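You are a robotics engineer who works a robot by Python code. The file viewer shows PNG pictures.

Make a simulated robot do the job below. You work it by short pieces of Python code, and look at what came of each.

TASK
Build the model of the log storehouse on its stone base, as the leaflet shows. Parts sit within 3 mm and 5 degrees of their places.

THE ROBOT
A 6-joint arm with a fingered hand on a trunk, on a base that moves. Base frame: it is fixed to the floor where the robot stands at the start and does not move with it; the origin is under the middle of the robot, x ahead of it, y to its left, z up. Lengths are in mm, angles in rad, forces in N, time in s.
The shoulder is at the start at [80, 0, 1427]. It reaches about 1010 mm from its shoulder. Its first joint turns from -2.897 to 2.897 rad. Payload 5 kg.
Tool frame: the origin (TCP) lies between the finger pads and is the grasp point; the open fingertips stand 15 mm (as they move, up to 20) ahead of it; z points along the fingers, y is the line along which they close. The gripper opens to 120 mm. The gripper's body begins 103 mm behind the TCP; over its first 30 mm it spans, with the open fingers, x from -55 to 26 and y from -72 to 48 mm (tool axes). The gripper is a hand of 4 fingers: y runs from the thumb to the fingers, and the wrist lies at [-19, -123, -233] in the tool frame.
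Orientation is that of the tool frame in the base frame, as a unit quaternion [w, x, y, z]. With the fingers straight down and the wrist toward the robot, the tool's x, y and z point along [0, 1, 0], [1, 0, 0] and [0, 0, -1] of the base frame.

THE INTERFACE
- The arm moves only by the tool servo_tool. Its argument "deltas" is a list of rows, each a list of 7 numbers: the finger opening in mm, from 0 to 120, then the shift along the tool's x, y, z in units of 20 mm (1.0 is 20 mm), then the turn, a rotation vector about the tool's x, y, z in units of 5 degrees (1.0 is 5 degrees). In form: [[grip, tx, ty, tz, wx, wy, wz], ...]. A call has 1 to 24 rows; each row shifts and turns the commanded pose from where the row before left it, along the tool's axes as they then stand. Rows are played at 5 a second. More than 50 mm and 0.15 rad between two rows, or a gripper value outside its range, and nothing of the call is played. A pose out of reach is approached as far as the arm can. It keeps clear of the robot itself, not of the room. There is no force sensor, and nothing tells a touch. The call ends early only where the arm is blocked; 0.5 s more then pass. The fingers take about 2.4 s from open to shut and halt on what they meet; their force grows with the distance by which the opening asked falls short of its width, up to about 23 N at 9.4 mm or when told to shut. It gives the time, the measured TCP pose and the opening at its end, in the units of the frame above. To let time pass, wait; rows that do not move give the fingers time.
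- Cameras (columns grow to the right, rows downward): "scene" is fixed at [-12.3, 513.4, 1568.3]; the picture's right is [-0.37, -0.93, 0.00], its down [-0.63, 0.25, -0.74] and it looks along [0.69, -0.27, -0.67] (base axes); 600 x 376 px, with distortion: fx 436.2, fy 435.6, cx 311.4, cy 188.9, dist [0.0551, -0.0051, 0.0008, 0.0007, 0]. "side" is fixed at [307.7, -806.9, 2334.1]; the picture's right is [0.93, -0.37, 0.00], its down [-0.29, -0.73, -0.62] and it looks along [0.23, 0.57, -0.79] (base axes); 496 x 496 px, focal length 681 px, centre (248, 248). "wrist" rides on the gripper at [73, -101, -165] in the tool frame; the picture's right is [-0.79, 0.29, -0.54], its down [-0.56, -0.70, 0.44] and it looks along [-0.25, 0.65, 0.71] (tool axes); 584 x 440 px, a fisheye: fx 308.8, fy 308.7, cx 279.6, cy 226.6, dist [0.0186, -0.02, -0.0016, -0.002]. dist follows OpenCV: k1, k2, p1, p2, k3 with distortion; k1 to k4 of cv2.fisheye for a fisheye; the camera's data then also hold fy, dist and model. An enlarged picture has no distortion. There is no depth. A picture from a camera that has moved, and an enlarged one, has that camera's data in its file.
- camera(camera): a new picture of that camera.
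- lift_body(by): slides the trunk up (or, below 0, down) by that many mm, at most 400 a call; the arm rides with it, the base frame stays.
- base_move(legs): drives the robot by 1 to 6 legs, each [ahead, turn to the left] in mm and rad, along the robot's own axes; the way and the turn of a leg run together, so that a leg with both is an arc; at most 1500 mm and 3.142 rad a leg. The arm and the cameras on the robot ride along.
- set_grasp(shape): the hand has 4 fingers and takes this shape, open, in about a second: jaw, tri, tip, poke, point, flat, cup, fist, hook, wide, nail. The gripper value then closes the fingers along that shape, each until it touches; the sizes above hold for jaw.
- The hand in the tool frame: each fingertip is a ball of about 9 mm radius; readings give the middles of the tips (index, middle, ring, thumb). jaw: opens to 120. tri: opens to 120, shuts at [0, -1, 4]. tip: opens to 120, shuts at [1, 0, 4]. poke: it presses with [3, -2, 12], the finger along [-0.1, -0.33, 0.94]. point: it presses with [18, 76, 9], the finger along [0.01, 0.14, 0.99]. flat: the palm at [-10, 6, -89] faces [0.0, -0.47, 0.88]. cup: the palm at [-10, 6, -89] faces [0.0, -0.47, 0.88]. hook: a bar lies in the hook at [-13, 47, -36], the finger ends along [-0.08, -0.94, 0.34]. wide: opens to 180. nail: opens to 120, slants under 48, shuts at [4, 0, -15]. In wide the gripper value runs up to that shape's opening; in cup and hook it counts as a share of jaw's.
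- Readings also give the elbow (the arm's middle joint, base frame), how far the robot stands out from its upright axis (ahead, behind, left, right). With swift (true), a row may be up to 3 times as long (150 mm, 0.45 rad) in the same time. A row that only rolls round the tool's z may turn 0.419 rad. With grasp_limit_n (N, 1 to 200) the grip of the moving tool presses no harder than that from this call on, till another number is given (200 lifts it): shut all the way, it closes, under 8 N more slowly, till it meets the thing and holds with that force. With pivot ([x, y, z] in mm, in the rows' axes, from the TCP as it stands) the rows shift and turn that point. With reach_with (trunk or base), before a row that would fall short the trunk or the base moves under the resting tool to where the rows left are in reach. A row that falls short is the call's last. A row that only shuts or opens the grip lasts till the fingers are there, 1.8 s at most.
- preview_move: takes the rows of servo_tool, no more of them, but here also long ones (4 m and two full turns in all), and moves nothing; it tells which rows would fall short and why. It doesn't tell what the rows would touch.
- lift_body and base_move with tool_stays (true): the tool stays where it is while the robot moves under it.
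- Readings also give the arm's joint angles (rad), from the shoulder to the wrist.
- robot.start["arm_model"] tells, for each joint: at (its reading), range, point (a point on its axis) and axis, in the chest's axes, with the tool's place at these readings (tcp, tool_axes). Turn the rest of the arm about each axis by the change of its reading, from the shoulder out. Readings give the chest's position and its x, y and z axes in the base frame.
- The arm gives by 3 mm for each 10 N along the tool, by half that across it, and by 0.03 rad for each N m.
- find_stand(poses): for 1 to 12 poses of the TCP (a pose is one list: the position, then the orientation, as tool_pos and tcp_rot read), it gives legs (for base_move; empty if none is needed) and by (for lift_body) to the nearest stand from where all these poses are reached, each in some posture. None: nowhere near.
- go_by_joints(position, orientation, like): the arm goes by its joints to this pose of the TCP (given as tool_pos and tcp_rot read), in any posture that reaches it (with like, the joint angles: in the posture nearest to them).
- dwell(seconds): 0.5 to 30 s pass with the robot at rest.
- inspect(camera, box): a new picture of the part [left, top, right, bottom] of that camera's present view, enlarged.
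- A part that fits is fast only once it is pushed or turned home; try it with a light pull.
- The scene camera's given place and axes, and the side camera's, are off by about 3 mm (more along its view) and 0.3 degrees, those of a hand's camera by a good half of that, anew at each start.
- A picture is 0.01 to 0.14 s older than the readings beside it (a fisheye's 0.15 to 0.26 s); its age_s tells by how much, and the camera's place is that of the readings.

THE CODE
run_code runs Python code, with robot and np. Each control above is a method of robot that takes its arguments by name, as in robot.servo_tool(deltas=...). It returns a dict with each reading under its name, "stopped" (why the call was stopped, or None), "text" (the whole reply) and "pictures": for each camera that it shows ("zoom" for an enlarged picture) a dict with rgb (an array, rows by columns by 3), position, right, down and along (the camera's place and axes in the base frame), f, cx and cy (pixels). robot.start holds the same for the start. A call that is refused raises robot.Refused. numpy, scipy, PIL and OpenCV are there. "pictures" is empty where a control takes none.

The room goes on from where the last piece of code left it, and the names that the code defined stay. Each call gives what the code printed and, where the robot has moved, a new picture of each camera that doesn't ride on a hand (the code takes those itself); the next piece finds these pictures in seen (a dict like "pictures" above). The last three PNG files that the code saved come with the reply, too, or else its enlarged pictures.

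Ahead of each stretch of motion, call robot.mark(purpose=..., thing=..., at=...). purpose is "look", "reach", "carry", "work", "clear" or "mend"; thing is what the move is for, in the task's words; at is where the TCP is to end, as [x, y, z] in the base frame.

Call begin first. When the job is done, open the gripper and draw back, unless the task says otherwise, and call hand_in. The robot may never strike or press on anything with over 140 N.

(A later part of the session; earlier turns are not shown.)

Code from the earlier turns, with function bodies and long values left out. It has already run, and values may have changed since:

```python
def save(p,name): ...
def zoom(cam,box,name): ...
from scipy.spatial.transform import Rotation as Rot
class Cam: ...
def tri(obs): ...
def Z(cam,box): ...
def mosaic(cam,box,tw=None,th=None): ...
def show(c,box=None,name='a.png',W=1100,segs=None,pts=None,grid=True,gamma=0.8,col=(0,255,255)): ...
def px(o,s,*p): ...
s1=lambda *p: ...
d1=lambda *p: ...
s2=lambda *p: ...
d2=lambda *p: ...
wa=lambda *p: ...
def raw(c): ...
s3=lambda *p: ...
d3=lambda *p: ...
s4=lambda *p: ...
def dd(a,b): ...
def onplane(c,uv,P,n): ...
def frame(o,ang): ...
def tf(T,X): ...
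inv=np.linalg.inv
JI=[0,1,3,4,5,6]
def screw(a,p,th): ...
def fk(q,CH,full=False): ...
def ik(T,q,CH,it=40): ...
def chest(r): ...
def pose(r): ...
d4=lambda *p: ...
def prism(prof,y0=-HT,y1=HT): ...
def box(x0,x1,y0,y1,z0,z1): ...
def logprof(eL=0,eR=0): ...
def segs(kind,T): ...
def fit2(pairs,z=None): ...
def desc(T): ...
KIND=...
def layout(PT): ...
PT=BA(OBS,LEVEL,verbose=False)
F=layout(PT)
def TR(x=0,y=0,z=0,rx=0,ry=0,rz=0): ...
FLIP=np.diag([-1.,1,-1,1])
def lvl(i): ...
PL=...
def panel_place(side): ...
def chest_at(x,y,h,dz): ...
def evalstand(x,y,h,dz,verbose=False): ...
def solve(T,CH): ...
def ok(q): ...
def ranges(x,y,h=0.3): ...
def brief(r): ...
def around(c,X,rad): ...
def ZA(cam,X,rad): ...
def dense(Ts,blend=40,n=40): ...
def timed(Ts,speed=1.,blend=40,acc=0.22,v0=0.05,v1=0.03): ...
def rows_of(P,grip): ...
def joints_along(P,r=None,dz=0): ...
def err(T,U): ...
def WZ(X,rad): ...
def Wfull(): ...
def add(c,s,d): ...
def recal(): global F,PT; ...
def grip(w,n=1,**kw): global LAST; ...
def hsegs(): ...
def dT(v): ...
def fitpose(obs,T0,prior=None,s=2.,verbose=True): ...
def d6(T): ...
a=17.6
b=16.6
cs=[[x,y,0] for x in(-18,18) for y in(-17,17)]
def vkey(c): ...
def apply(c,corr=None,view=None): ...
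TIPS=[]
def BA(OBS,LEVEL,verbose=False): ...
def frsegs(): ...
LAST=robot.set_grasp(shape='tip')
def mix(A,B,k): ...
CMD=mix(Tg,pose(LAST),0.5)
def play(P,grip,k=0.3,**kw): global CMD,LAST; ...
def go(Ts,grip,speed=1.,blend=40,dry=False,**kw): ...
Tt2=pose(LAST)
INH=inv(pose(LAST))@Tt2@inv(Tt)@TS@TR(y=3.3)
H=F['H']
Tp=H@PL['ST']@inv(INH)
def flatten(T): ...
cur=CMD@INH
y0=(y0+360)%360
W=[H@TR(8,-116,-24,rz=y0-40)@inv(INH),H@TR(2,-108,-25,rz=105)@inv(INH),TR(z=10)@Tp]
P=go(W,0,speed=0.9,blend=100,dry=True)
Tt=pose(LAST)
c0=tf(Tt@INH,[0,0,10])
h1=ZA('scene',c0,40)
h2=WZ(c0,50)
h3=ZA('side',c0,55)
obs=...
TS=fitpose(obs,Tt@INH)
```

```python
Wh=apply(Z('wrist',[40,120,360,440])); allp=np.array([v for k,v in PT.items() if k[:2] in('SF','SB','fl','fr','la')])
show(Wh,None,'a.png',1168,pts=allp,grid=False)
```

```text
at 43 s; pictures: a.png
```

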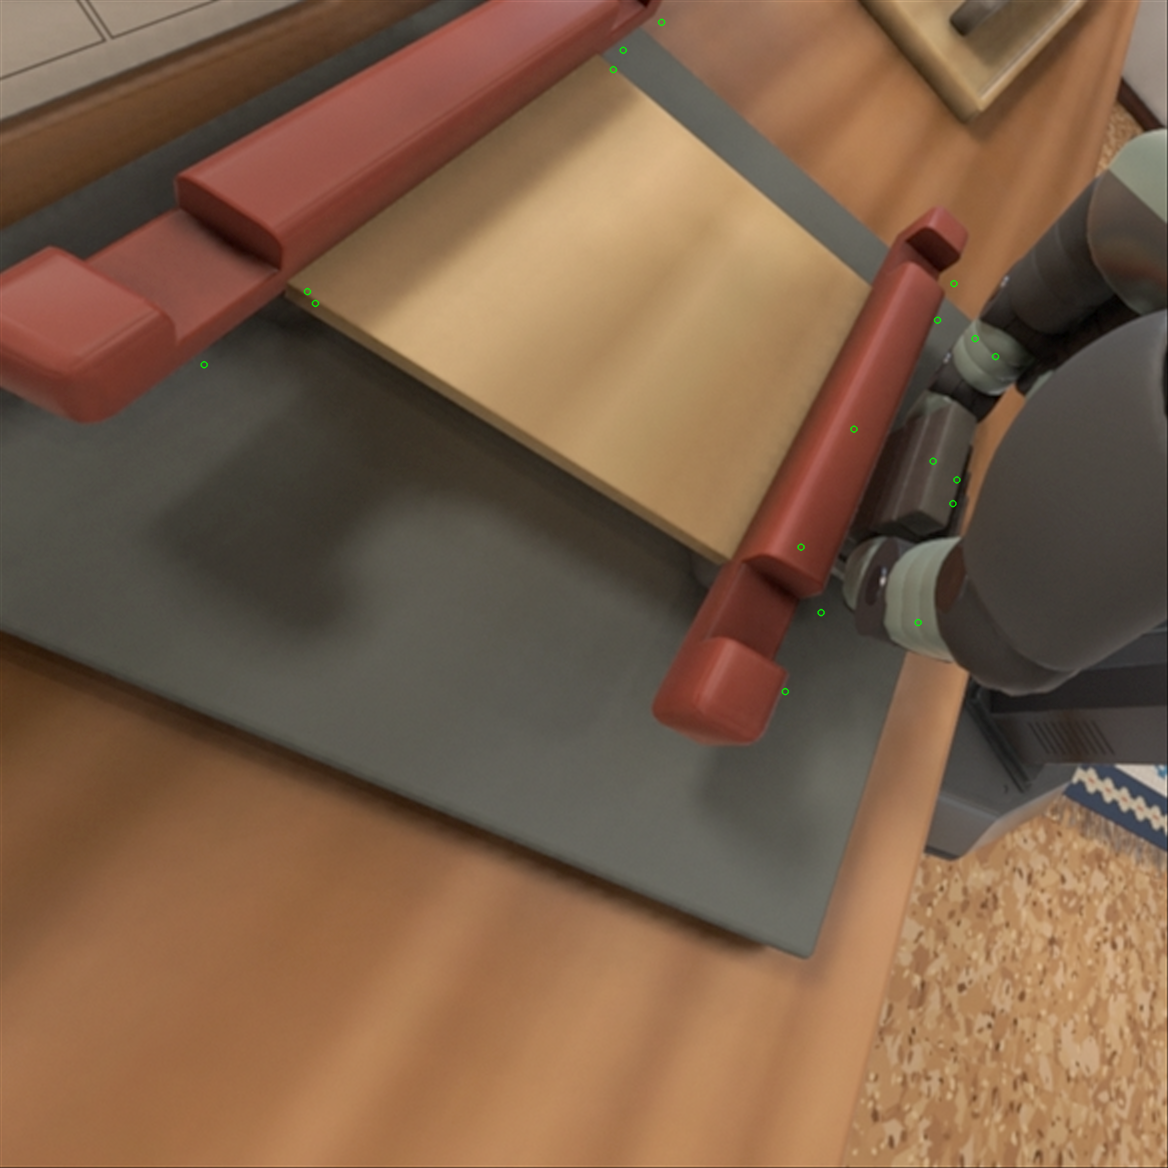

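```python
add(Wh,2,dict(flBL=(288,286),flBR=(600,57),SB_lFR=(279,271),SB_lFL=(177,345),SF_lFR=(799,598),SF_rFR=(941,272),SB_rFL=(608,36)))
recal()
for c in (h1,h2,h3): apply(c)
obs2=obs+[(h2,[([a,b,39.6],(598,517)),([a,-b,39.6],(703,182)),([9.4,-b,39.6],(768,230)),([9.4,b,39.6],(668,568))])]
TS=fitpose(obs2,TS); print('in house',d6(inv(F['H'])@TS)); print('in tool',d6(inv(Tt)@TS))
show(h2,None,'b.png',900,segs=np.r_[segs('stairs',TS),frsegs(),hsegs()],grid=False)
```

```text
scene 66 rms 0.18 max 0.62
side 66 rms 0.2 max 0.92
wrist 10 rms 0.09 max 0.19
wrist 4 rms 0.19 max 0.46
wrist 7 rms 0.18 max 0.31
wrist 5 rms 0.15 max 0.42
wrist 9 rms 0.19 max 0.38
wrist 7 rms 0.21 max 0.41
scene 4 rms 0.15 max 0.25
side 4 rms 0.16 max 0.33
wrist 11 rms 0.07 max 0.16
view [ 0.32  0.7   0.2   0.11 -0.03 -0.03]
view [ 0.01 -0.88 -0.38 -0.02  0.04 -0.1 ]
view [-0.6  -0.09  0.18  0.05  0.01  0.01]
view [-0.27 -0.1   0.02 -0.09  0.   -0.05]
view [ 0.5   0.34 -0.    0.02  0.04 -0.04]
sd wrist [1.05 0.83 1.27 0.1  0.1  0.09] sd pt [0.48 0.48 1.76] [0.74 0.66 1.92]
{'scene': array([-0.18,  1.72, -3.86, -0.35,  0.09, -0.28]), 'side': array([ 3.19,  1.35,  0.74,  0.07, -0.  , -0.24]), 'wrist': array([ 0.59, -0.45,  2.77,  0.11, -0.13, -0.24])}
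L1 [859.08 221.59 757.72] yaw -75.55
L2 [901.27 222.15 757.62] yaw -75.42
L3 [938.32 242.04 757.6 ] yaw -75.59
R1 [911.92  17.94 757.68] yaw -75.38
R2 [948.81  37.94 757.74] yaw -75.53
R3 [991.13  38.56 757.75] yaw -75.46
GW [977.86 252.22 758.08] yaw -75.42
GP [1030.74   48.96  758.06] yaw -75.46
p1 [780.65 201.13 757.3 ] yaw -75.36
p2 [831.32  -8.43 757.29] yaw -76.41
ST [758.79 -70.8  756.82] yaw -87.03
H [602.76 513.84 806.  ] yaw -66.25
RB [706.46 155.67 757.59] yaw -75.28
res mm [0.5  0.6  0.24 0.12 0.18 0.99 0.44 0.2  0.8  0.24 0.49 0.27 1.04 0.29 0.42 0.37 0.27] sd [0.2  0.2  0.16 0.37 0.36 0.34]
in house xyz [ -1.54 -93.38 -28.27] rxyz [ 0.67 -1.19 91.39]
in tool xyz [-2.6  -1.82 21.54] rxyz [-178.42    8.46   -0.89]
at 43 s; pictures: b.png
```

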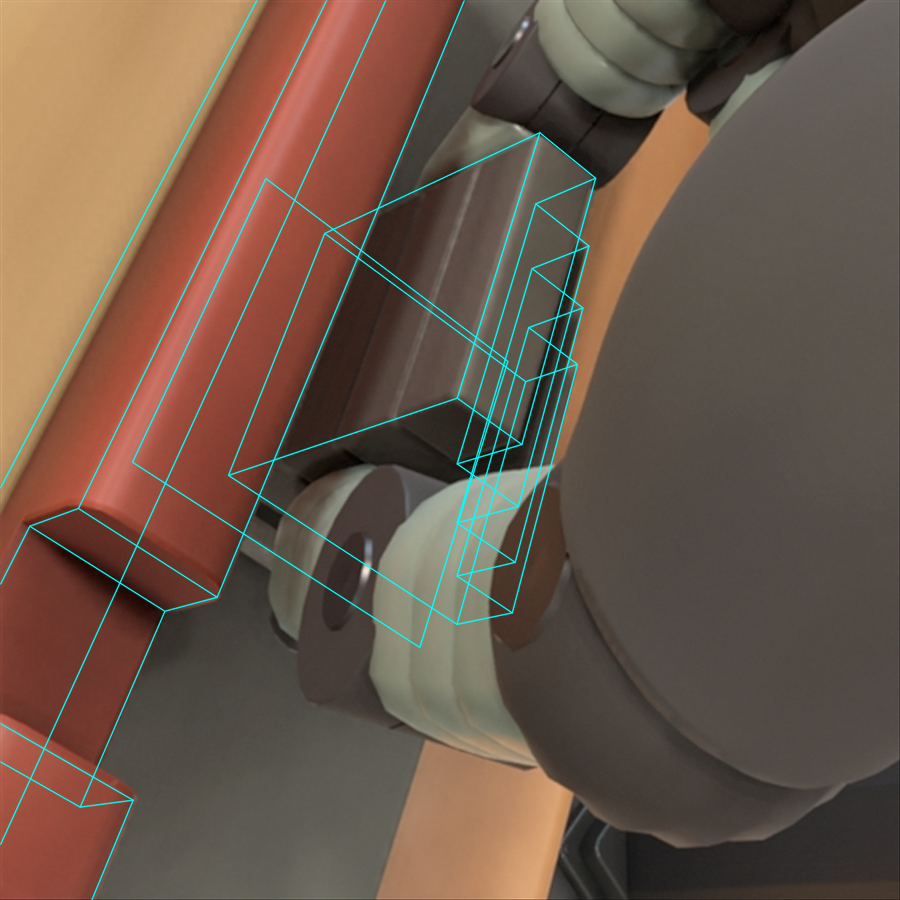

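```python
H=F['H']
def corr_to(Tpart_now,Tpart_goal): return Tpart_goal@inv(Tpart_now)@CMD
goal=H@TR(0,-88.8,-37.7,rz=90)
Ta=corr_to(TS,TR(z=5)@goal); exp=TR(z=5)@goal
go([TR(z=3)@Ta,Ta],0,speed=0.12,blend=4)
Tt=pose(LAST); c0=tf(exp,[0,0,10])
h1=ZA('scene',c0,40); show(h1,None,'a.png',1200,segs=np.r_[segs('stairs',exp),frsegs()],grid=False)
h3=ZA('side',c0,55); show(h3,None,'c.png',992,segs=np.r_[segs('stairs',exp),frsegs()],grid=False)
```

```text
rows 3 qmin [-1.27  0.77  0.    0.3  -0.35 -1.86  2.37] qmax [-1.26  0.87  0.    0.51 -0.33 -1.77  2.41] err 2.5
t 44.1 stop None pos [527.7, 477.9, 795.6] w 27.8 q [-1.272, 0.916, 0.0, 0.199, -0.326, -1.73, 2.44] trunk [-706.0, 134.0] base [220.5, 3.2, -0.006]
  tips [[0.9, 22.6, 4.9], [-10.8, -4.0, -66.4], [-32.7, -6.2, -76.3], [-0.2, -25.9, 2.9]]
  off aim: dp [-0.96 -1.58  0.39] drot(deg) [-0.27  0.04  0.28]
at 44 s; pictures: scene, side, a.png, c.png
```

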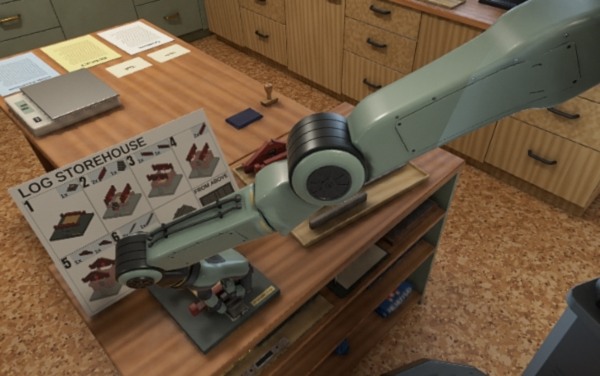

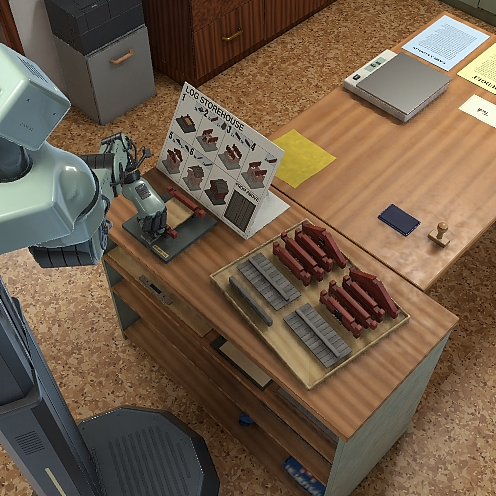

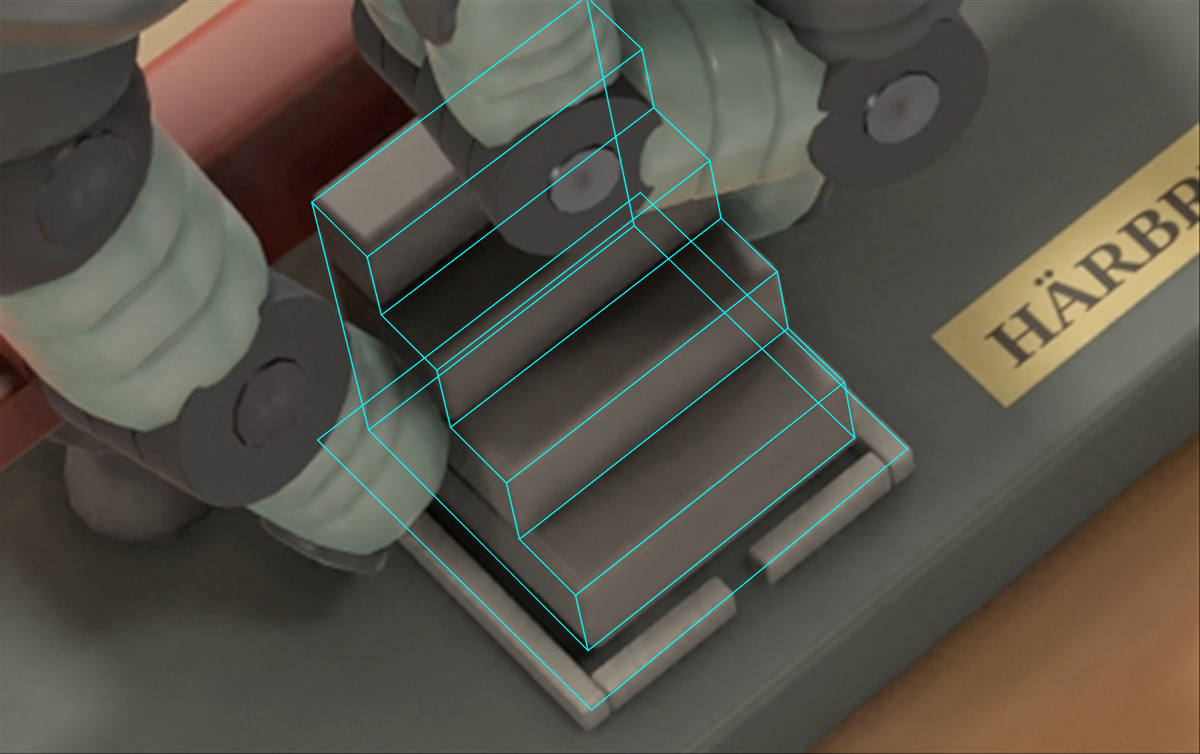

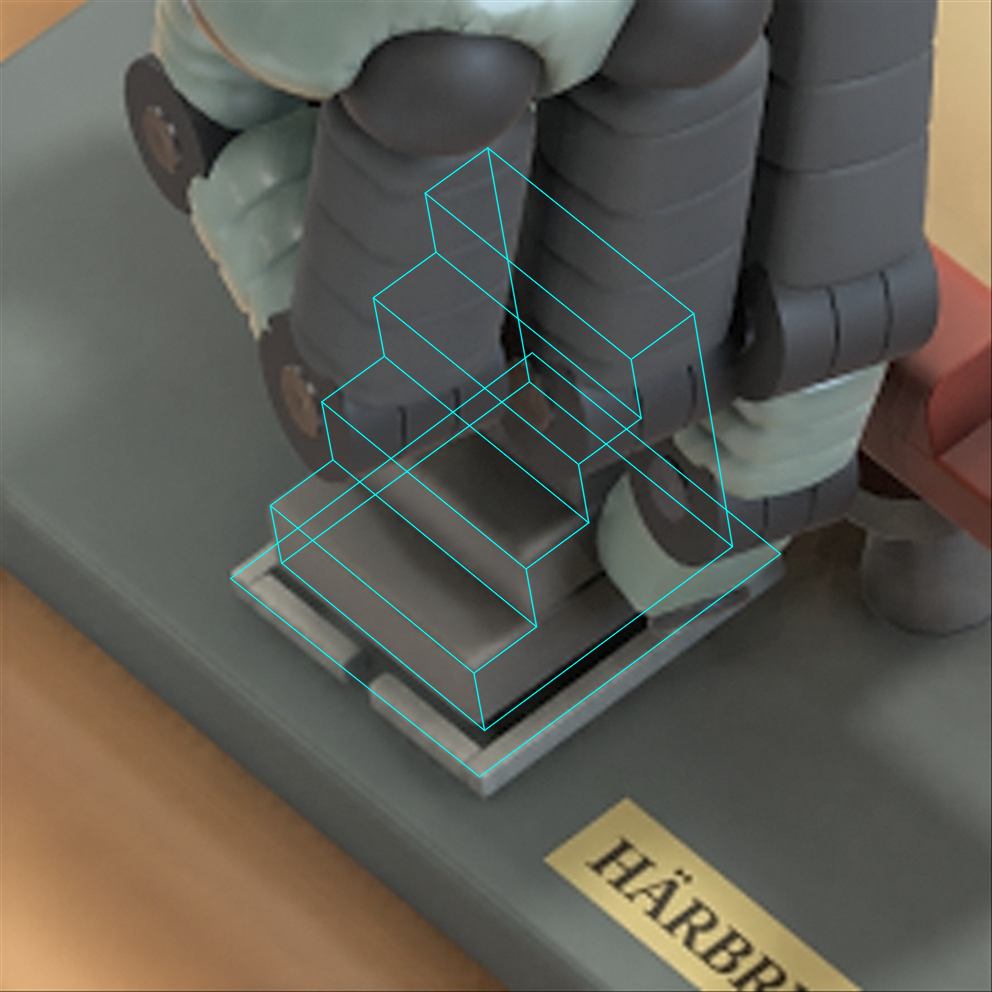

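```python
def trunk(by,**kw):
    global LAST,CMD
    z0=LAST['chest position'][2]; p0=pose(LAST)
    LAST=robot.lift_body(by=float(by),**kw); brief(LAST)
    if not kw.get('tool_stays'): CMD=mix(TR(z=by)@CMD,pose(LAST),0.4)
    print('  moved',pose(LAST)[:3,3]-p0[:3,3],'chest',LAST['chest position'][2]-z0); return LAST
trunk(-6)
c0=tf(goal,[0,0,10])
h1=ZA('scene',c0,40); show(h1,None,'a.png',1000,segs=np.r_[segs('stairs',goal),frsegs()],grid=False)
h3=ZA('side',c0,55); show(h3,None,'c.png',800,segs=np.r_[segs('stairs',goal),frsegs()],grid=False)
```

```text
t 44.7 stop None pos [527.6, 478.8, 790.0] w 27.8 q [-1.272, 0.911, 0.0, 0.204, -0.326, -1.726, 2.44] trunk [-700.0, 140.0] base [220.5, 3.2, -0.006]
  tips [[0.9, 22.6, 4.9], [-10.8, -4.0, -66.4], [-32.7, -6.2, -76.3], [-0.2, -25.9, 2.9]]
  moved [-0.1  0.9 -5.6] chest -4.599999999999909
at 45 s; pictures: scene, side, a.png, c.png
```

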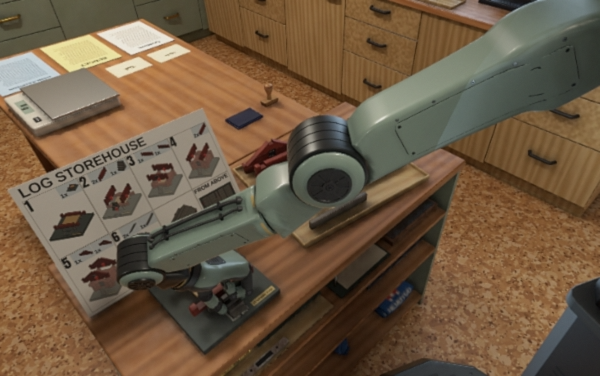

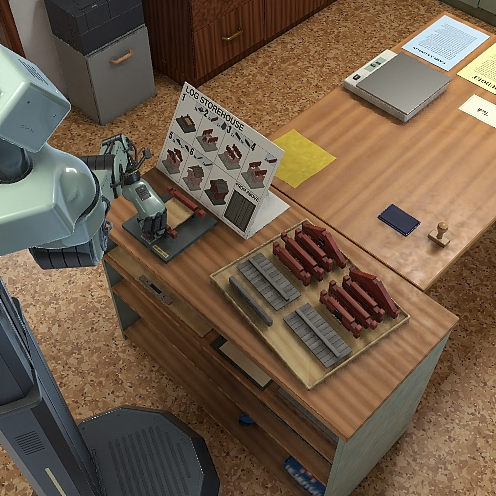

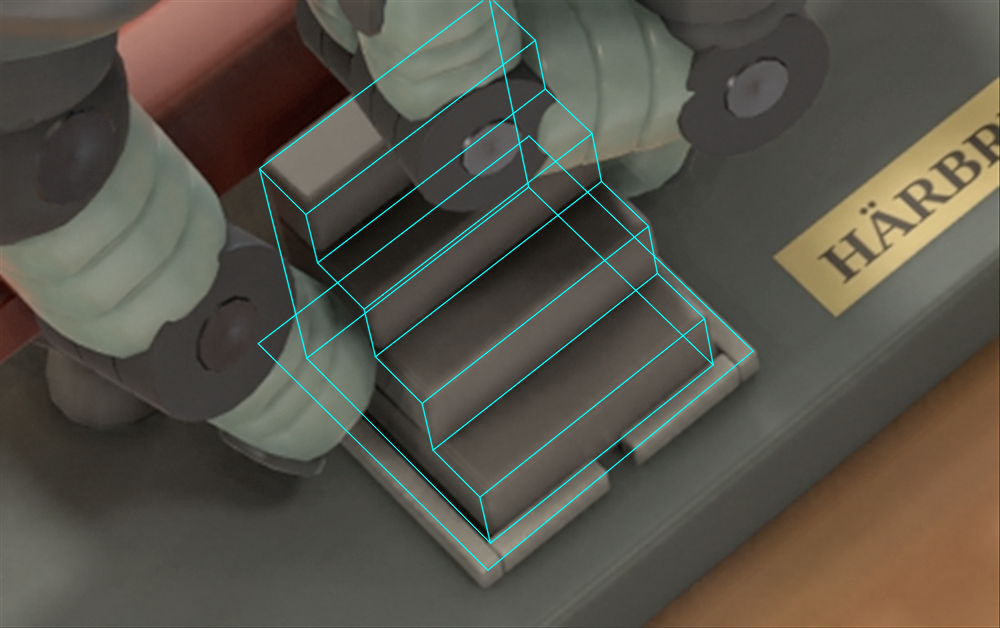

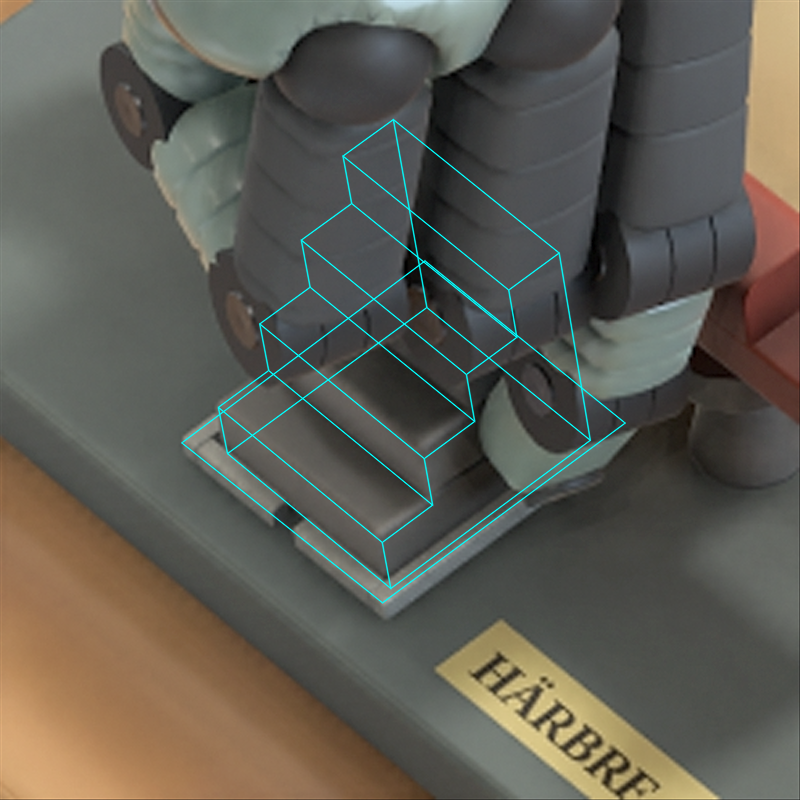

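```python
robot.mark(purpose='clear',thing='stairs',at=[float(v) for v in CMD[:3,3]+[0,0,52]])
grip(43)
trunk(52)
LAST=robot.set_grasp(shape='tri'); brief(LAST)
c0=tf(goal,[0,0,15])
h1=ZA('scene',c0,45); show(h1,None,'a.png',1000,segs=np.r_[segs('stairs',goal),frsegs()],grid=False)
Tg=F['L1']@TR(z=39)@TR(rx=9)@FLIP; print(Tg[:3,1],Tg[:3,2])
P=go([TR(z=50,x=60,y=-60)@CMD@TR(rz=-25),TR(z=90)@Tg,TR(z=28)@Tg],19,blend=70,dry=True)
```

```text
t 46.3 stop None pos [527.5, 478.9, 789.9] w 44.9 q [-1.272, 0.909, 0.0, 0.206, -0.326, -1.726, 2.44] trunk [-700.0, 140.0] base [220.5, 3.2, -0.006]
  tips [[0.2, 30.9, 4.5], [-11.3, -5.7, -56.1], [-33.1, -8.4, -66.1], [-0.4, -32.6, 3.8]]
t 47.5 stop None pos [527.5, 479.1, 840.9] w 44.9 q [-1.272, 0.913, 0.0, 0.204, -0.326, -1.728, 2.44] trunk [-752.0, 88.0] base [220.5, 3.2, -0.006]
  tips [[0.2, 30.9, 4.5], [-11.3, -5.7, -56.1], [-33.2, -7.2, -65.2], [-0.4, -32.6, 3.8]]
  moved [ 0.   0.2 51. ] chest 49.799999999999955
t 48.4 stop None pos [527.4, 478.9, 841.2] w 113.8 q [-1.272, 0.913, 0.0, 0.204, -0.326, -1.728, 2.44] trunk [-752.0, 88.0] base [220.5, 3.2, -0.006]
  tips [[10.2, 65.1, 5.0], [-12.4, 60.9, 4.8], [-33.2, -7.2, -65.2], [0.2, -69.4, 2.6]]
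[0.96 0.25 0.16] [ 0.15  0.04 -0.99]
rows 17 qmin [-1.26  0.97  0.   -1.22 -2.97 -1.66  2.33] qmax [-0.38  1.43  0.    0.07 -0.32 -0.53  3.08] err 2.9
at 49 s; pictures: scene, side, a.png
```

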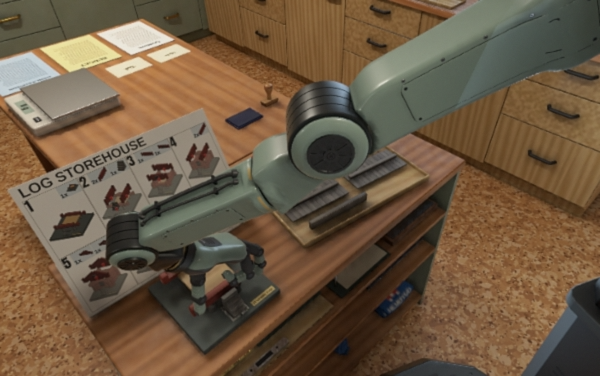

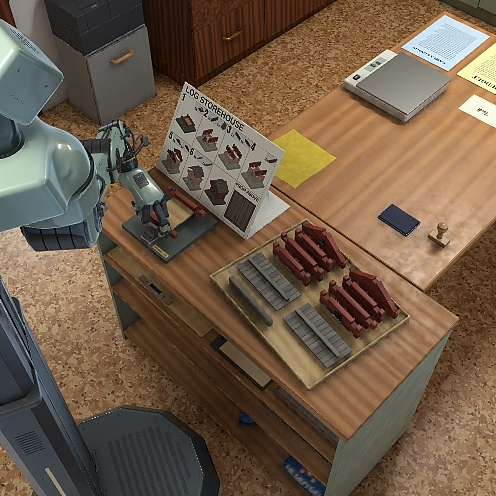

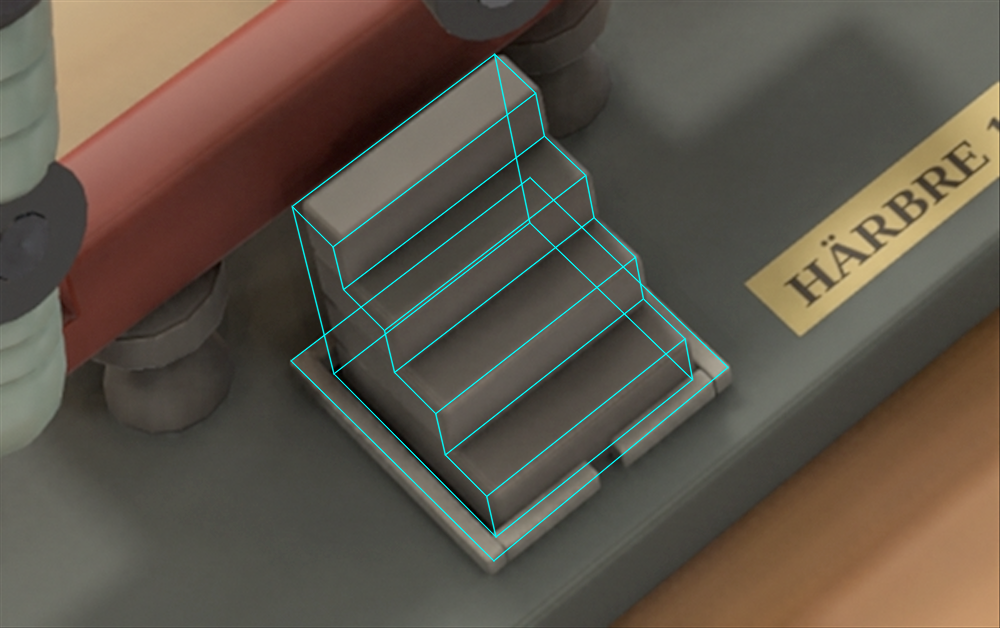

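```python
def ik(T,q,CH,it=60):
    q=np.array(q,float)
    for _ in range(it):
        Fk,p,a_=fk(q,CH,True); e=np.r_[T[:3,3]-Fk[:3,3],300*Rot.from_matrix(T[:3,:3]@Fk[:3,:3].T).as_rotvec()]
        if np.linalg.norm(e)<0.05: break
        J=np.r_[np.cross(a_,Fk[:3,3]-p).T,300*a_.T]
        dq=np.linalg.solve(J.T@J+25*np.eye(6),J.T@e); dq*=min(1,0.3/np.abs(dq).max()); q[JI]+=dq; q[3]=max(q[3],0.1)
    return q,np.linalg.norm(e)
LFo=np.array([757.6,814.9,1014.]); LFu=np.array([915,426.8,1014.])-LFo; LFv=np.array([777.2,372,752.])-np.array([915,426.8,1014.])
def dleaf(X):
    X=np.atleast_2d(X); u=np.clip((X-LFo)@LFu/(LFu@LFu),0,1); v=np.clip((X-LFo)@LFv/(LFv@LFv),0,1)
    return np.linalg.norm(X-LFo-u[:,None]*LFu-v[:,None]*LFv,axis=1)
HANDS=np.array([[9,25,5,11],[-12,25,5,11],[9,45,-39,12],[-12,45,-39,12],[-34,40,-39,12],[9,38,-85,16],[-36,38,-85,16],[0,-25,3,12],[5,-50,-64,22],[-15,-20,-125,45],[-19,-80,-180,50],[-19,-123,-233,65],[73,-101,-165,25]],float)
HELD=None
def joints_along(P,r=None,dz=0):
    r=r or LAST; q=np.array(r['joint angles']); CH=TR(z=dz)@chest(r); Q=[]; dl=1e9
    for T in P:
        q,e=ik(T,q,CH); Q.append(np.r_[q,e]); dl=min(dl,(dleaf(tf(T,HANDS[:,:3]))-HANDS[:,3]).min())
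        if HELD is not None: dl=min(dl,dleaf(segs(HELD[0],T@HELD[1]).reshape(-1,3)).min())
    Q=np.array(Q); print('rows',len(P)-1,'elbow %.2f..%.2f'%(Q[:,3].min(),Q[:,3].max()),'pitch %.2f..%.2f'%(Q[:,5].min(),Q[:,5].max()),'roll %.2f..%.2f'%(Q[:,6].min(),Q[:,6].max()),'err',Q[:,7].max().round(1),'leaflet %.0f'%dl); return Q
Tg=F['L1']@TR(z=38.3)@TR(rx=9)@FLIP
mid=mix(CMD,TR(z=80)@Tg,0.4); mid[:3,3]=[620,390,865]
P=go([mid,TR(z=75)@Tg,TR(z=26)@Tg],19,blend=[150,(80,35)],dry=True)
print(robot.preview_move(deltas=rows_of(P,19))['text'])
```

```text
rows 17 elbow 0.10..1.60 pitch -3.14..-0.28 roll 2.43..39.18 err 1688.4 leaflet 91
every row is in reach
fingertips at the last pose, as now bent (base frame): [[919.0, 247.0, 828.0], [927.0, 226.0, 828.0], [849.0, 184.0, 885.0], [793.0, 204.0, 809.0]]
at 49 s; pictures: scene, side
```

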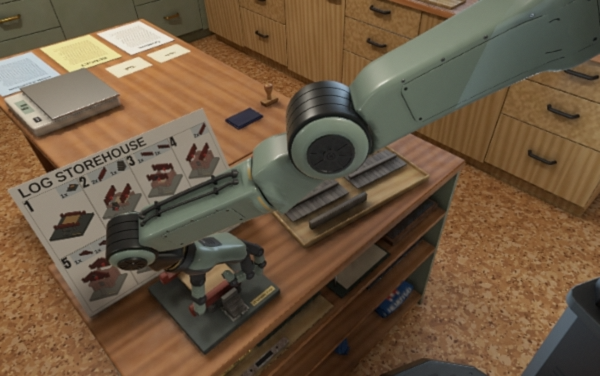

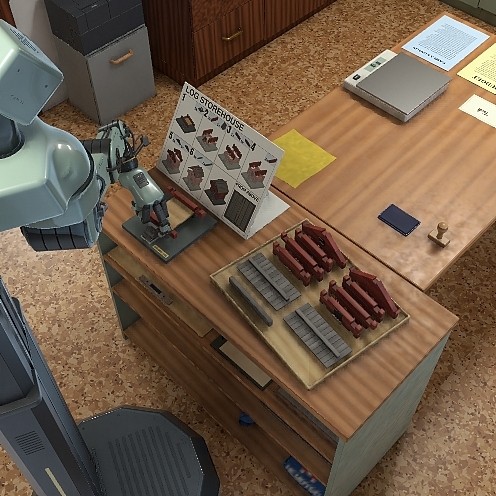

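```python
def joints_along(P,r=None,dz=0):
    r=r or LAST; CH=TR(z=dz)@chest(r); Q=[]; dl=1e9; bad=0
    for T in P:
        q=solve(T,CH)
        if q is None: bad+=1
        else: Q.append(q)
        dl=min(dl,(dleaf(tf(T,HANDS[:,:3]))-HANDS[:,3]).min())
        if HELD is not None: dl=min(dl,dleaf(segs(HELD[0],T@HELD[1]).reshape(-1,3)).min())
    Q=np.array(Q) if Q else np.zeros((1,7)); print('rows',len(P)-1,'unreached',bad,'elbow %.2f..%.2f'%(Q[:,3].min(),Q[:,3].max()),'pitch %.2f..%.2f'%(Q[:,5].min(),Q[:,5].max()),'roll %.2f..%.2f'%(Q[:,6].min(),Q[:,6].max()),'leaflet %.0f'%dl); return Q
joints_along(P)
robot.mark(purpose='reach',thing='first side log',at=[float(v) for v in Tg[:3,3]])
play(P,19)
Tt=pose(LAST); tips=tf(Tt,LAST['fingertips'])
sg=np.concatenate([segs(KIND[k],F[k]) for k in('L1','L2')])
h1=ZA('scene',tf(Tt,[0,0,-5]),60); show(h1,None,'a.png',1200,pts=tips,grid=False)
h2=WZ(tf(Tt,[0,0,10]),85); show(h2,None,'b.png',1168,pts=np.r_[tips,[v for k,v in PT.items() if k[0] in'LGp']],grid=False)
h3=ZA('side',tf(Tt,[0,0,-5]),75); show(h3,None,'c.png',992,pts=tips,grid=False)
```

```text
rows 17 unreached 1 elbow 0.33..1.60 pitch -1.92..-0.76 roll 0.17..2.38 leaflet 91
t 52.6 stop None pos [857.8, 220.9, 823.8] w 17.6 q [-0.387, 0.155, 0.0, 1.408, -0.138, -0.77, 0.192] trunk [-752.0, 88.0] base [220.5, 3.2, -0.006]
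  tips [[11.3, 18.7, 4.7], [-11.7, 18.7, 5.7], [-33.2, -7.2, -65.2], [0.8, -20.0, 4.1]]
  off aim: dp [-1.28 -0.69  1.78] drot(deg) [ 0.02  0.01 -0.19]
at 53 s; pictures: scene, side, a.png, b.png, c.png
```

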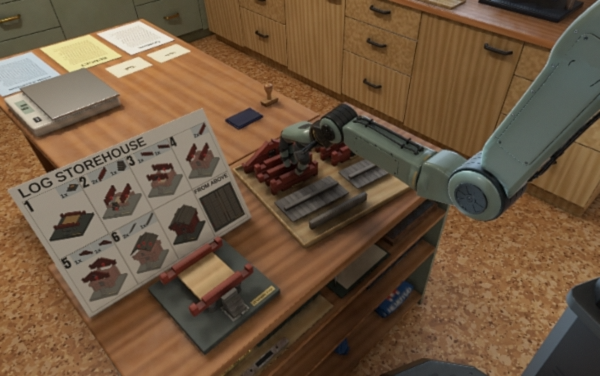

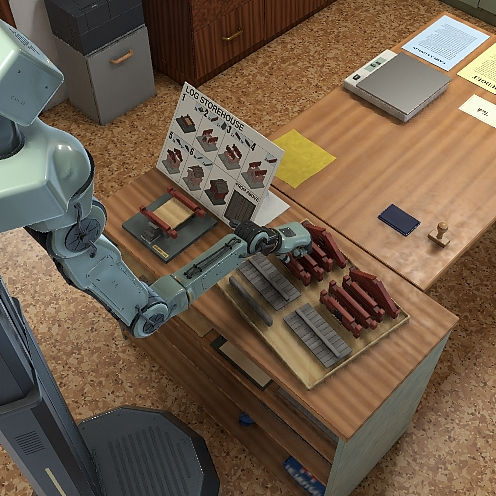

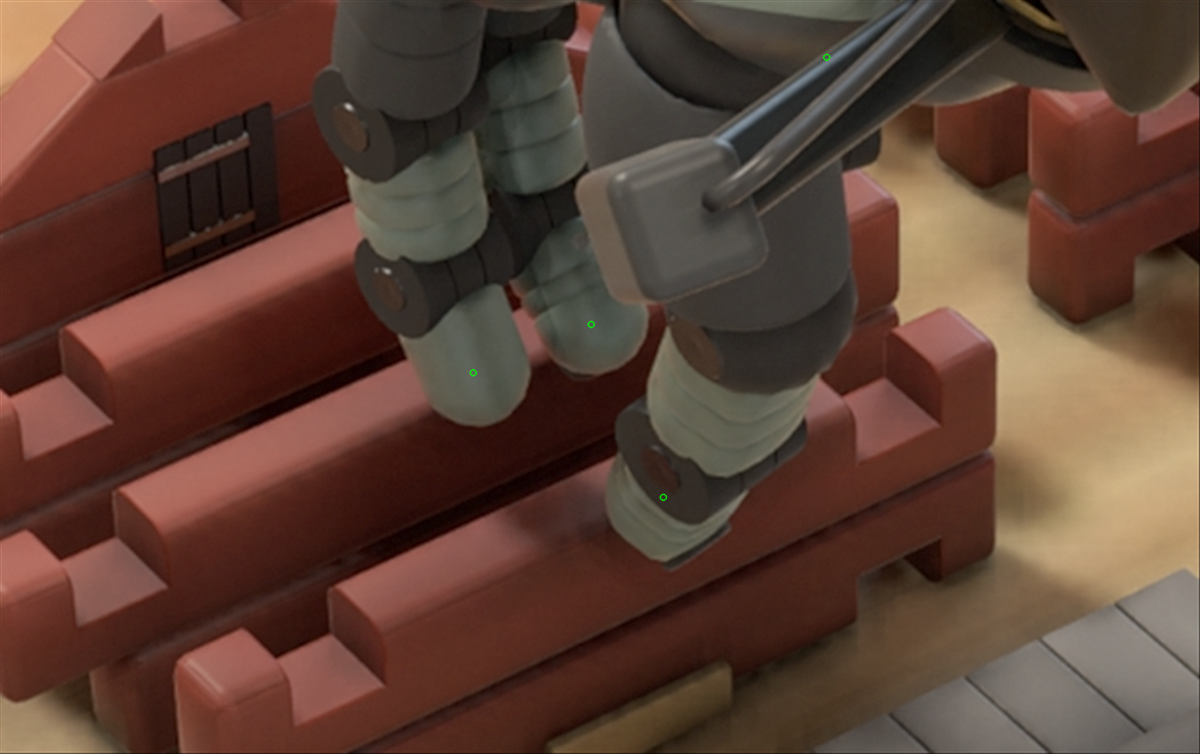

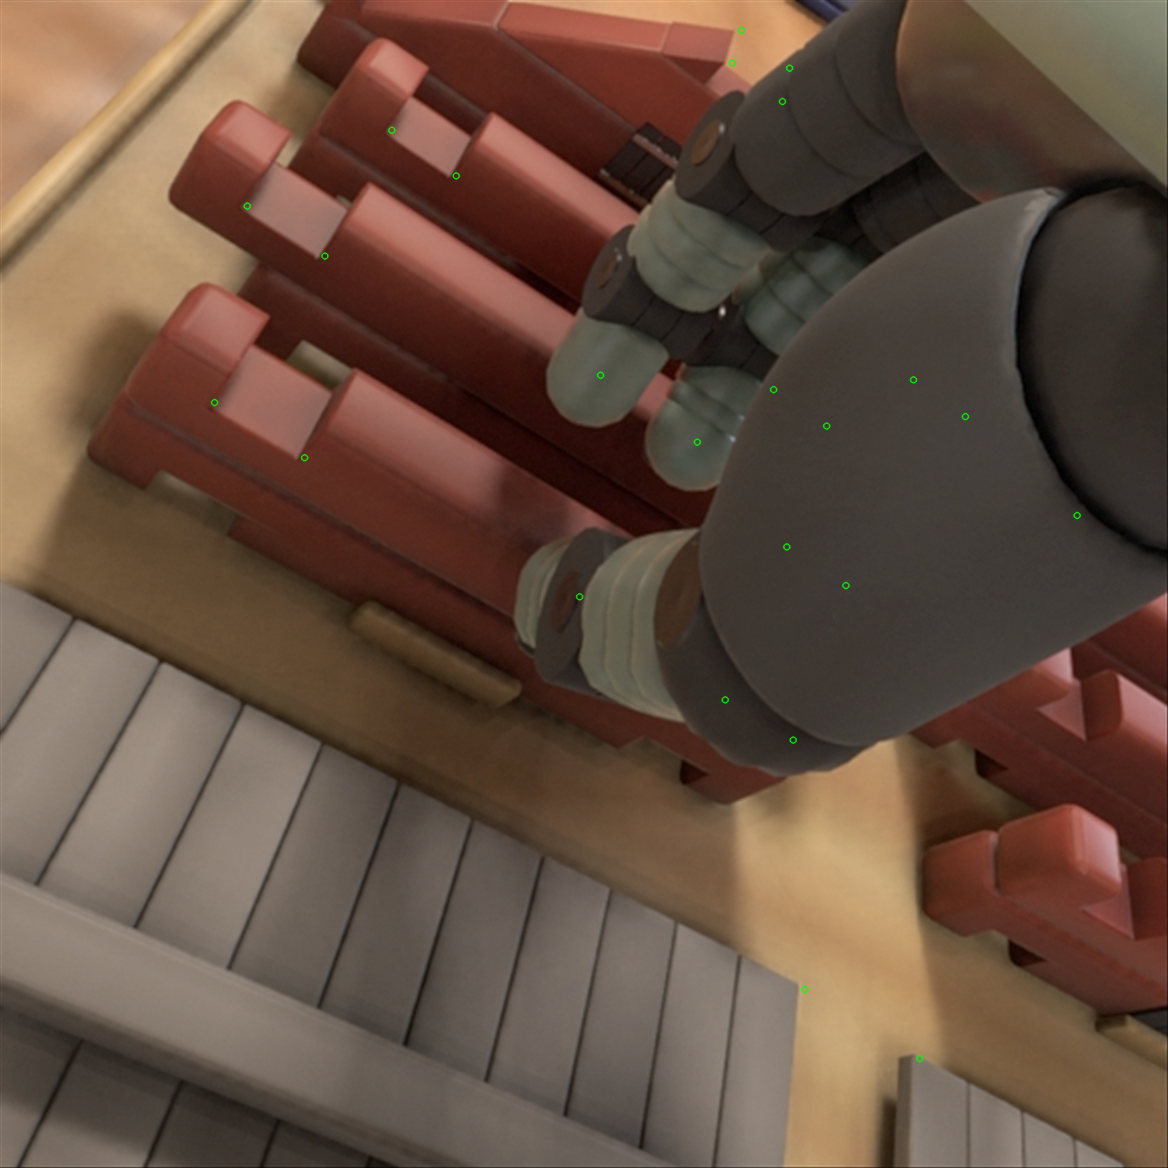

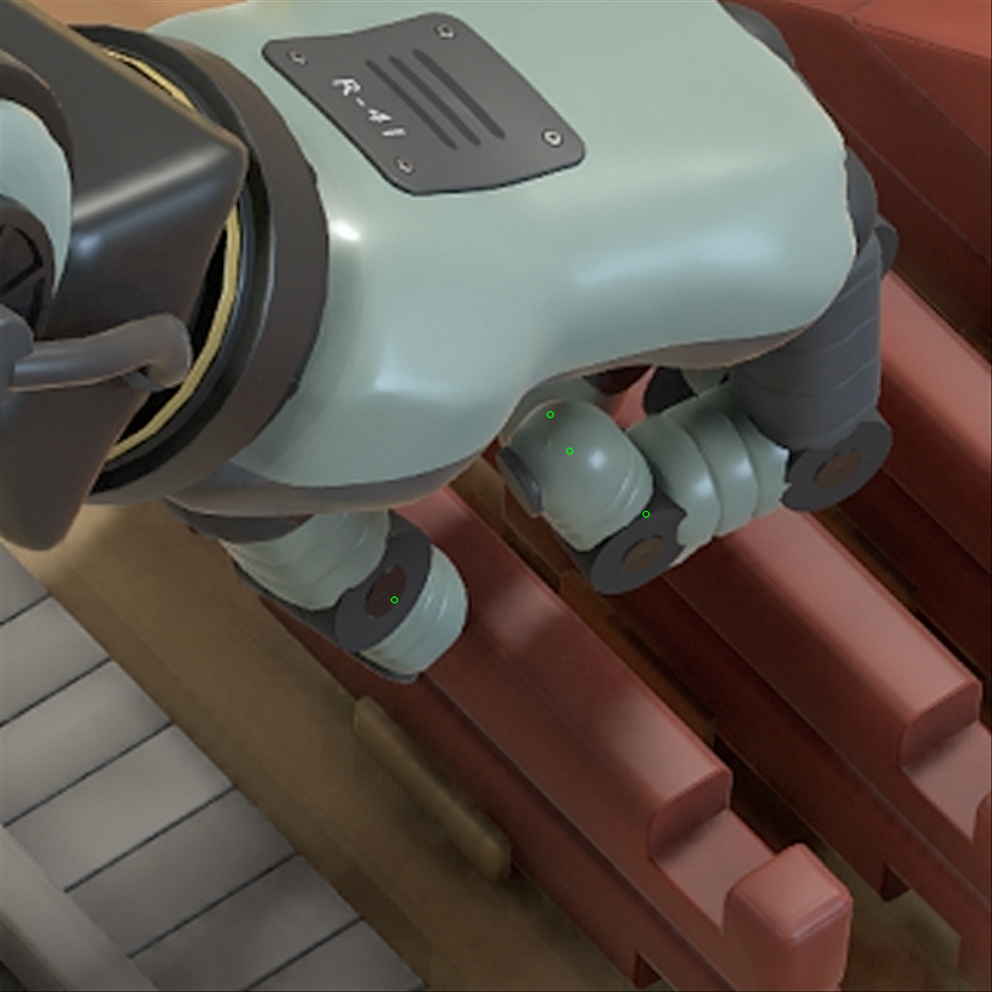

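```python
add(h2,2,dict(L1_lFL=(213,404),L1_lFR=(300,459),L2_lFL=(245,207),L2_lFR=(320,258),L3_lFL=(388,132),L3_lFR=(452,178),GW_plB=(734,30),GW_plF=(725,63),p1BR=(798,987),p2BL=(914,1055)))
TIPS+=[(h1,np.array([473,371])/2,tips[0]),(h1,np.array([590,322])/2,tips[1])]
recal()
for c in (h1,h2,h3): apply(c)
for nm,(u,v) in dict(DIP=((388,290),(608,270)),PIP=((350,127),(705,143)),tIP=((660,470),(565,598)),itip=((473,371),(598,375)),mtip=((590,322),(697,440))).items():
    X,e=tri([(h1,np.array(u)/2),(h2,np.array(v)/2)]); print(nm,tf(inv(Tt),X),'in log',tf(inv(F['L1']),X),e)
X,e=tri([(h1,np.array((668,570))/2),(h3,np.array((410,682))/2)]); print('nail',tf(inv(Tt),X),e)
print(tf(inv(F['L1']),tips))
```

```text
scene 66 rms 0.19 max 0.64
side 66 rms 0.2 max 0.93
wrist 10 rms 0.1 max 0.18
wrist 4 rms 0.19 max 0.46
wrist 7 rms 0.17 max 0.31
wrist 5 rms 0.15 max 0.39
wrist 9 rms 0.18 max 0.35
wrist 10 rms 0.16 max 0.29
wrist 7 rms 0.21 max 0.41
scene 4 rms 0.15 max 0.25
side 4 rms 0.16 max 0.33
wrist 11 rms 0.07 max 0.14
view [ 0.23  0.72  0.15  0.11 -0.01 -0.02]
view [-0.01 -0.87 -0.58 -0.03  0.07 -0.08]
view [-0.56 -0.04  0.05  0.05  0.03  0.02]
view [-0.26 -0.09  0.01 -0.09  0.01 -0.03]
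view [ 0.58  0.45 -0.25  0.01  0.08 -0.03]
view [-0.05 -0.27  0.65 -0.01 -0.05 -0.1 ]
sd wrist [0.59 0.54 0.61 0.09 0.09 0.08] sd pt [0.45 0.45 0.87] [0.68 0.53 0.81]
{'scene': array([-0.22,  1.26, -3.69, -0.31,  0.09, -0.27]), 'side': array([ 3.65,  0.9 ,  0.66,  0.09,  0.01, -0.25]), 'wrist': array([ 0.53, -0.54,  2.71,  0.14, -0.16, -0.24])}
L1 [859.21 221.6  757.29] yaw -75.54
L2 [901.42 222.16 757.17] yaw -75.43
L3 [938.46 242.04 757.13] yaw -75.57
R1 [912.06  17.96 757.22] yaw -75.38
R2 [948.96  37.97 757.26] yaw -75.52
R3 [991.29  38.58 757.26] yaw -75.45
GW [978.05 252.34 757.53] yaw -75.41
GP [1030.94   48.99  757.52] yaw -75.46
p1 [780.75 201.19 756.87] yaw -75.36
p2 [831.44  -8.42 756.86] yaw -76.41
ST [758.89 -70.79 756.47] yaw -87.04
H [602.81 513.86 805.76] yaw -66.25
RB [706.54 155.68 757.27] yaw -75.28
DIP [ 22.06  28.1  -10.77] in log [-21.64  24.61  81.55] [0.29 0.29]
PIP [ 24.35  37.84 -39.55] in log [-23.91  29.74 111.5 ] [0.53 0.53]
tIP [ 11.67 -31.79 -18.65] in log [-11.45 -35.81  79.97] [0.29 0.29]
itip [10.55 19.83  6.14] in log [-10.15  19.05  63.55] [0.06 0.06]
mtip [-16.43  25.21  13.91] in log [16.85 25.48 56.71] [0.02 0.02]
nail [ -1.87 -20.55  23.49] [0.68 0.68]
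[[-10.91  17.71  64.8 ]
 [ 12.09  17.78  63.8 ]
 [ 33.49 -18.96 129.77]
 [ -0.54 -20.65  59.34]]
at 53 s; pictures: none, as the robot has not moved
```

```python
Tg=F['L1']@TR(z=38.0,y=0.0)@TR(rx=9)@FLIP
go([TR(z=14)@Tg,Tg],19,speed=0.25,blend=8)
Tt=pose(LAST); print(tf(inv(F['L1'])@Tt,LAST['fingertips']))
sg=np.concatenate([segs(KIND[k],F[k]) for k in('L1',)])
h1=ZA('scene',tf(F['L1'],[0,10,30]),60); show(h1,None,'a.png',1000,segs=sg,grid=False)
grip(0,grasp_limit_n=8)
Tt=pose(LAST); print(tf(inv(F['L1'])@Tt,LAST['fingertips']))
h1=ZA('scene',tf(F['L1'],[0,10,30]),60); show(h1,None,'b.png',1000,segs=sg,grid=False)
h2=WZ(tf(Tt,[15,0,10]),85); show(h2,None,'c.png',1000,segs=sg,grid=False)
```

```text
rows 4 unreached 0 elbow 1.27..1.37 pitch -0.76..-0.68 roll 0.18..0.20 leaflet 150
t 53.8 stop None pos [861.6, 221.0, 799.5] w 17.8 q [-0.389, 0.168, 0.0, 1.312, -0.164, -0.672, 0.22] trunk [-752.0, 88.0] base [220.5, 3.2, -0.006]
  tips [[11.3, 18.7, 4.7], [-10.9, 17.1, 4.0], [-33.2, -7.2, -65.2], [0.8, -20.0, 4.1]]
  off aim: dp [ 2.39 -0.6   4.21] drot(deg) [ 0.08 -1.05 -0.28]
[[-10.02  21.46  40.81]
 [ 12.17  19.65  41.29]
 [ 34.08 -16.45 105.27]
 [  0.31 -16.81  34.69]]
t 55.1 stop None pos [861.6, 221.1, 799.7] w 13.6 q [-0.389, 0.168, 0.0, 1.314, -0.166, -0.672, 0.222] trunk [-752.0, 88.0] base [220.5, 3.2, -0.006]
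  tips [[11.2, 14.8, 5.0], [-9.9, 16.5, 4.8], [-33.6, -7.5, -71.7], [0.0, -16.3, 2.1]]
[[-10.03  17.7   40.07]
 [ 11.07  19.23  40.64]
 [ 34.33 -18.04 111.77]
 [  1.02 -13.48  37.46]]
at 55 s; pictures: scene, side, a.png, b.png, c.png
```

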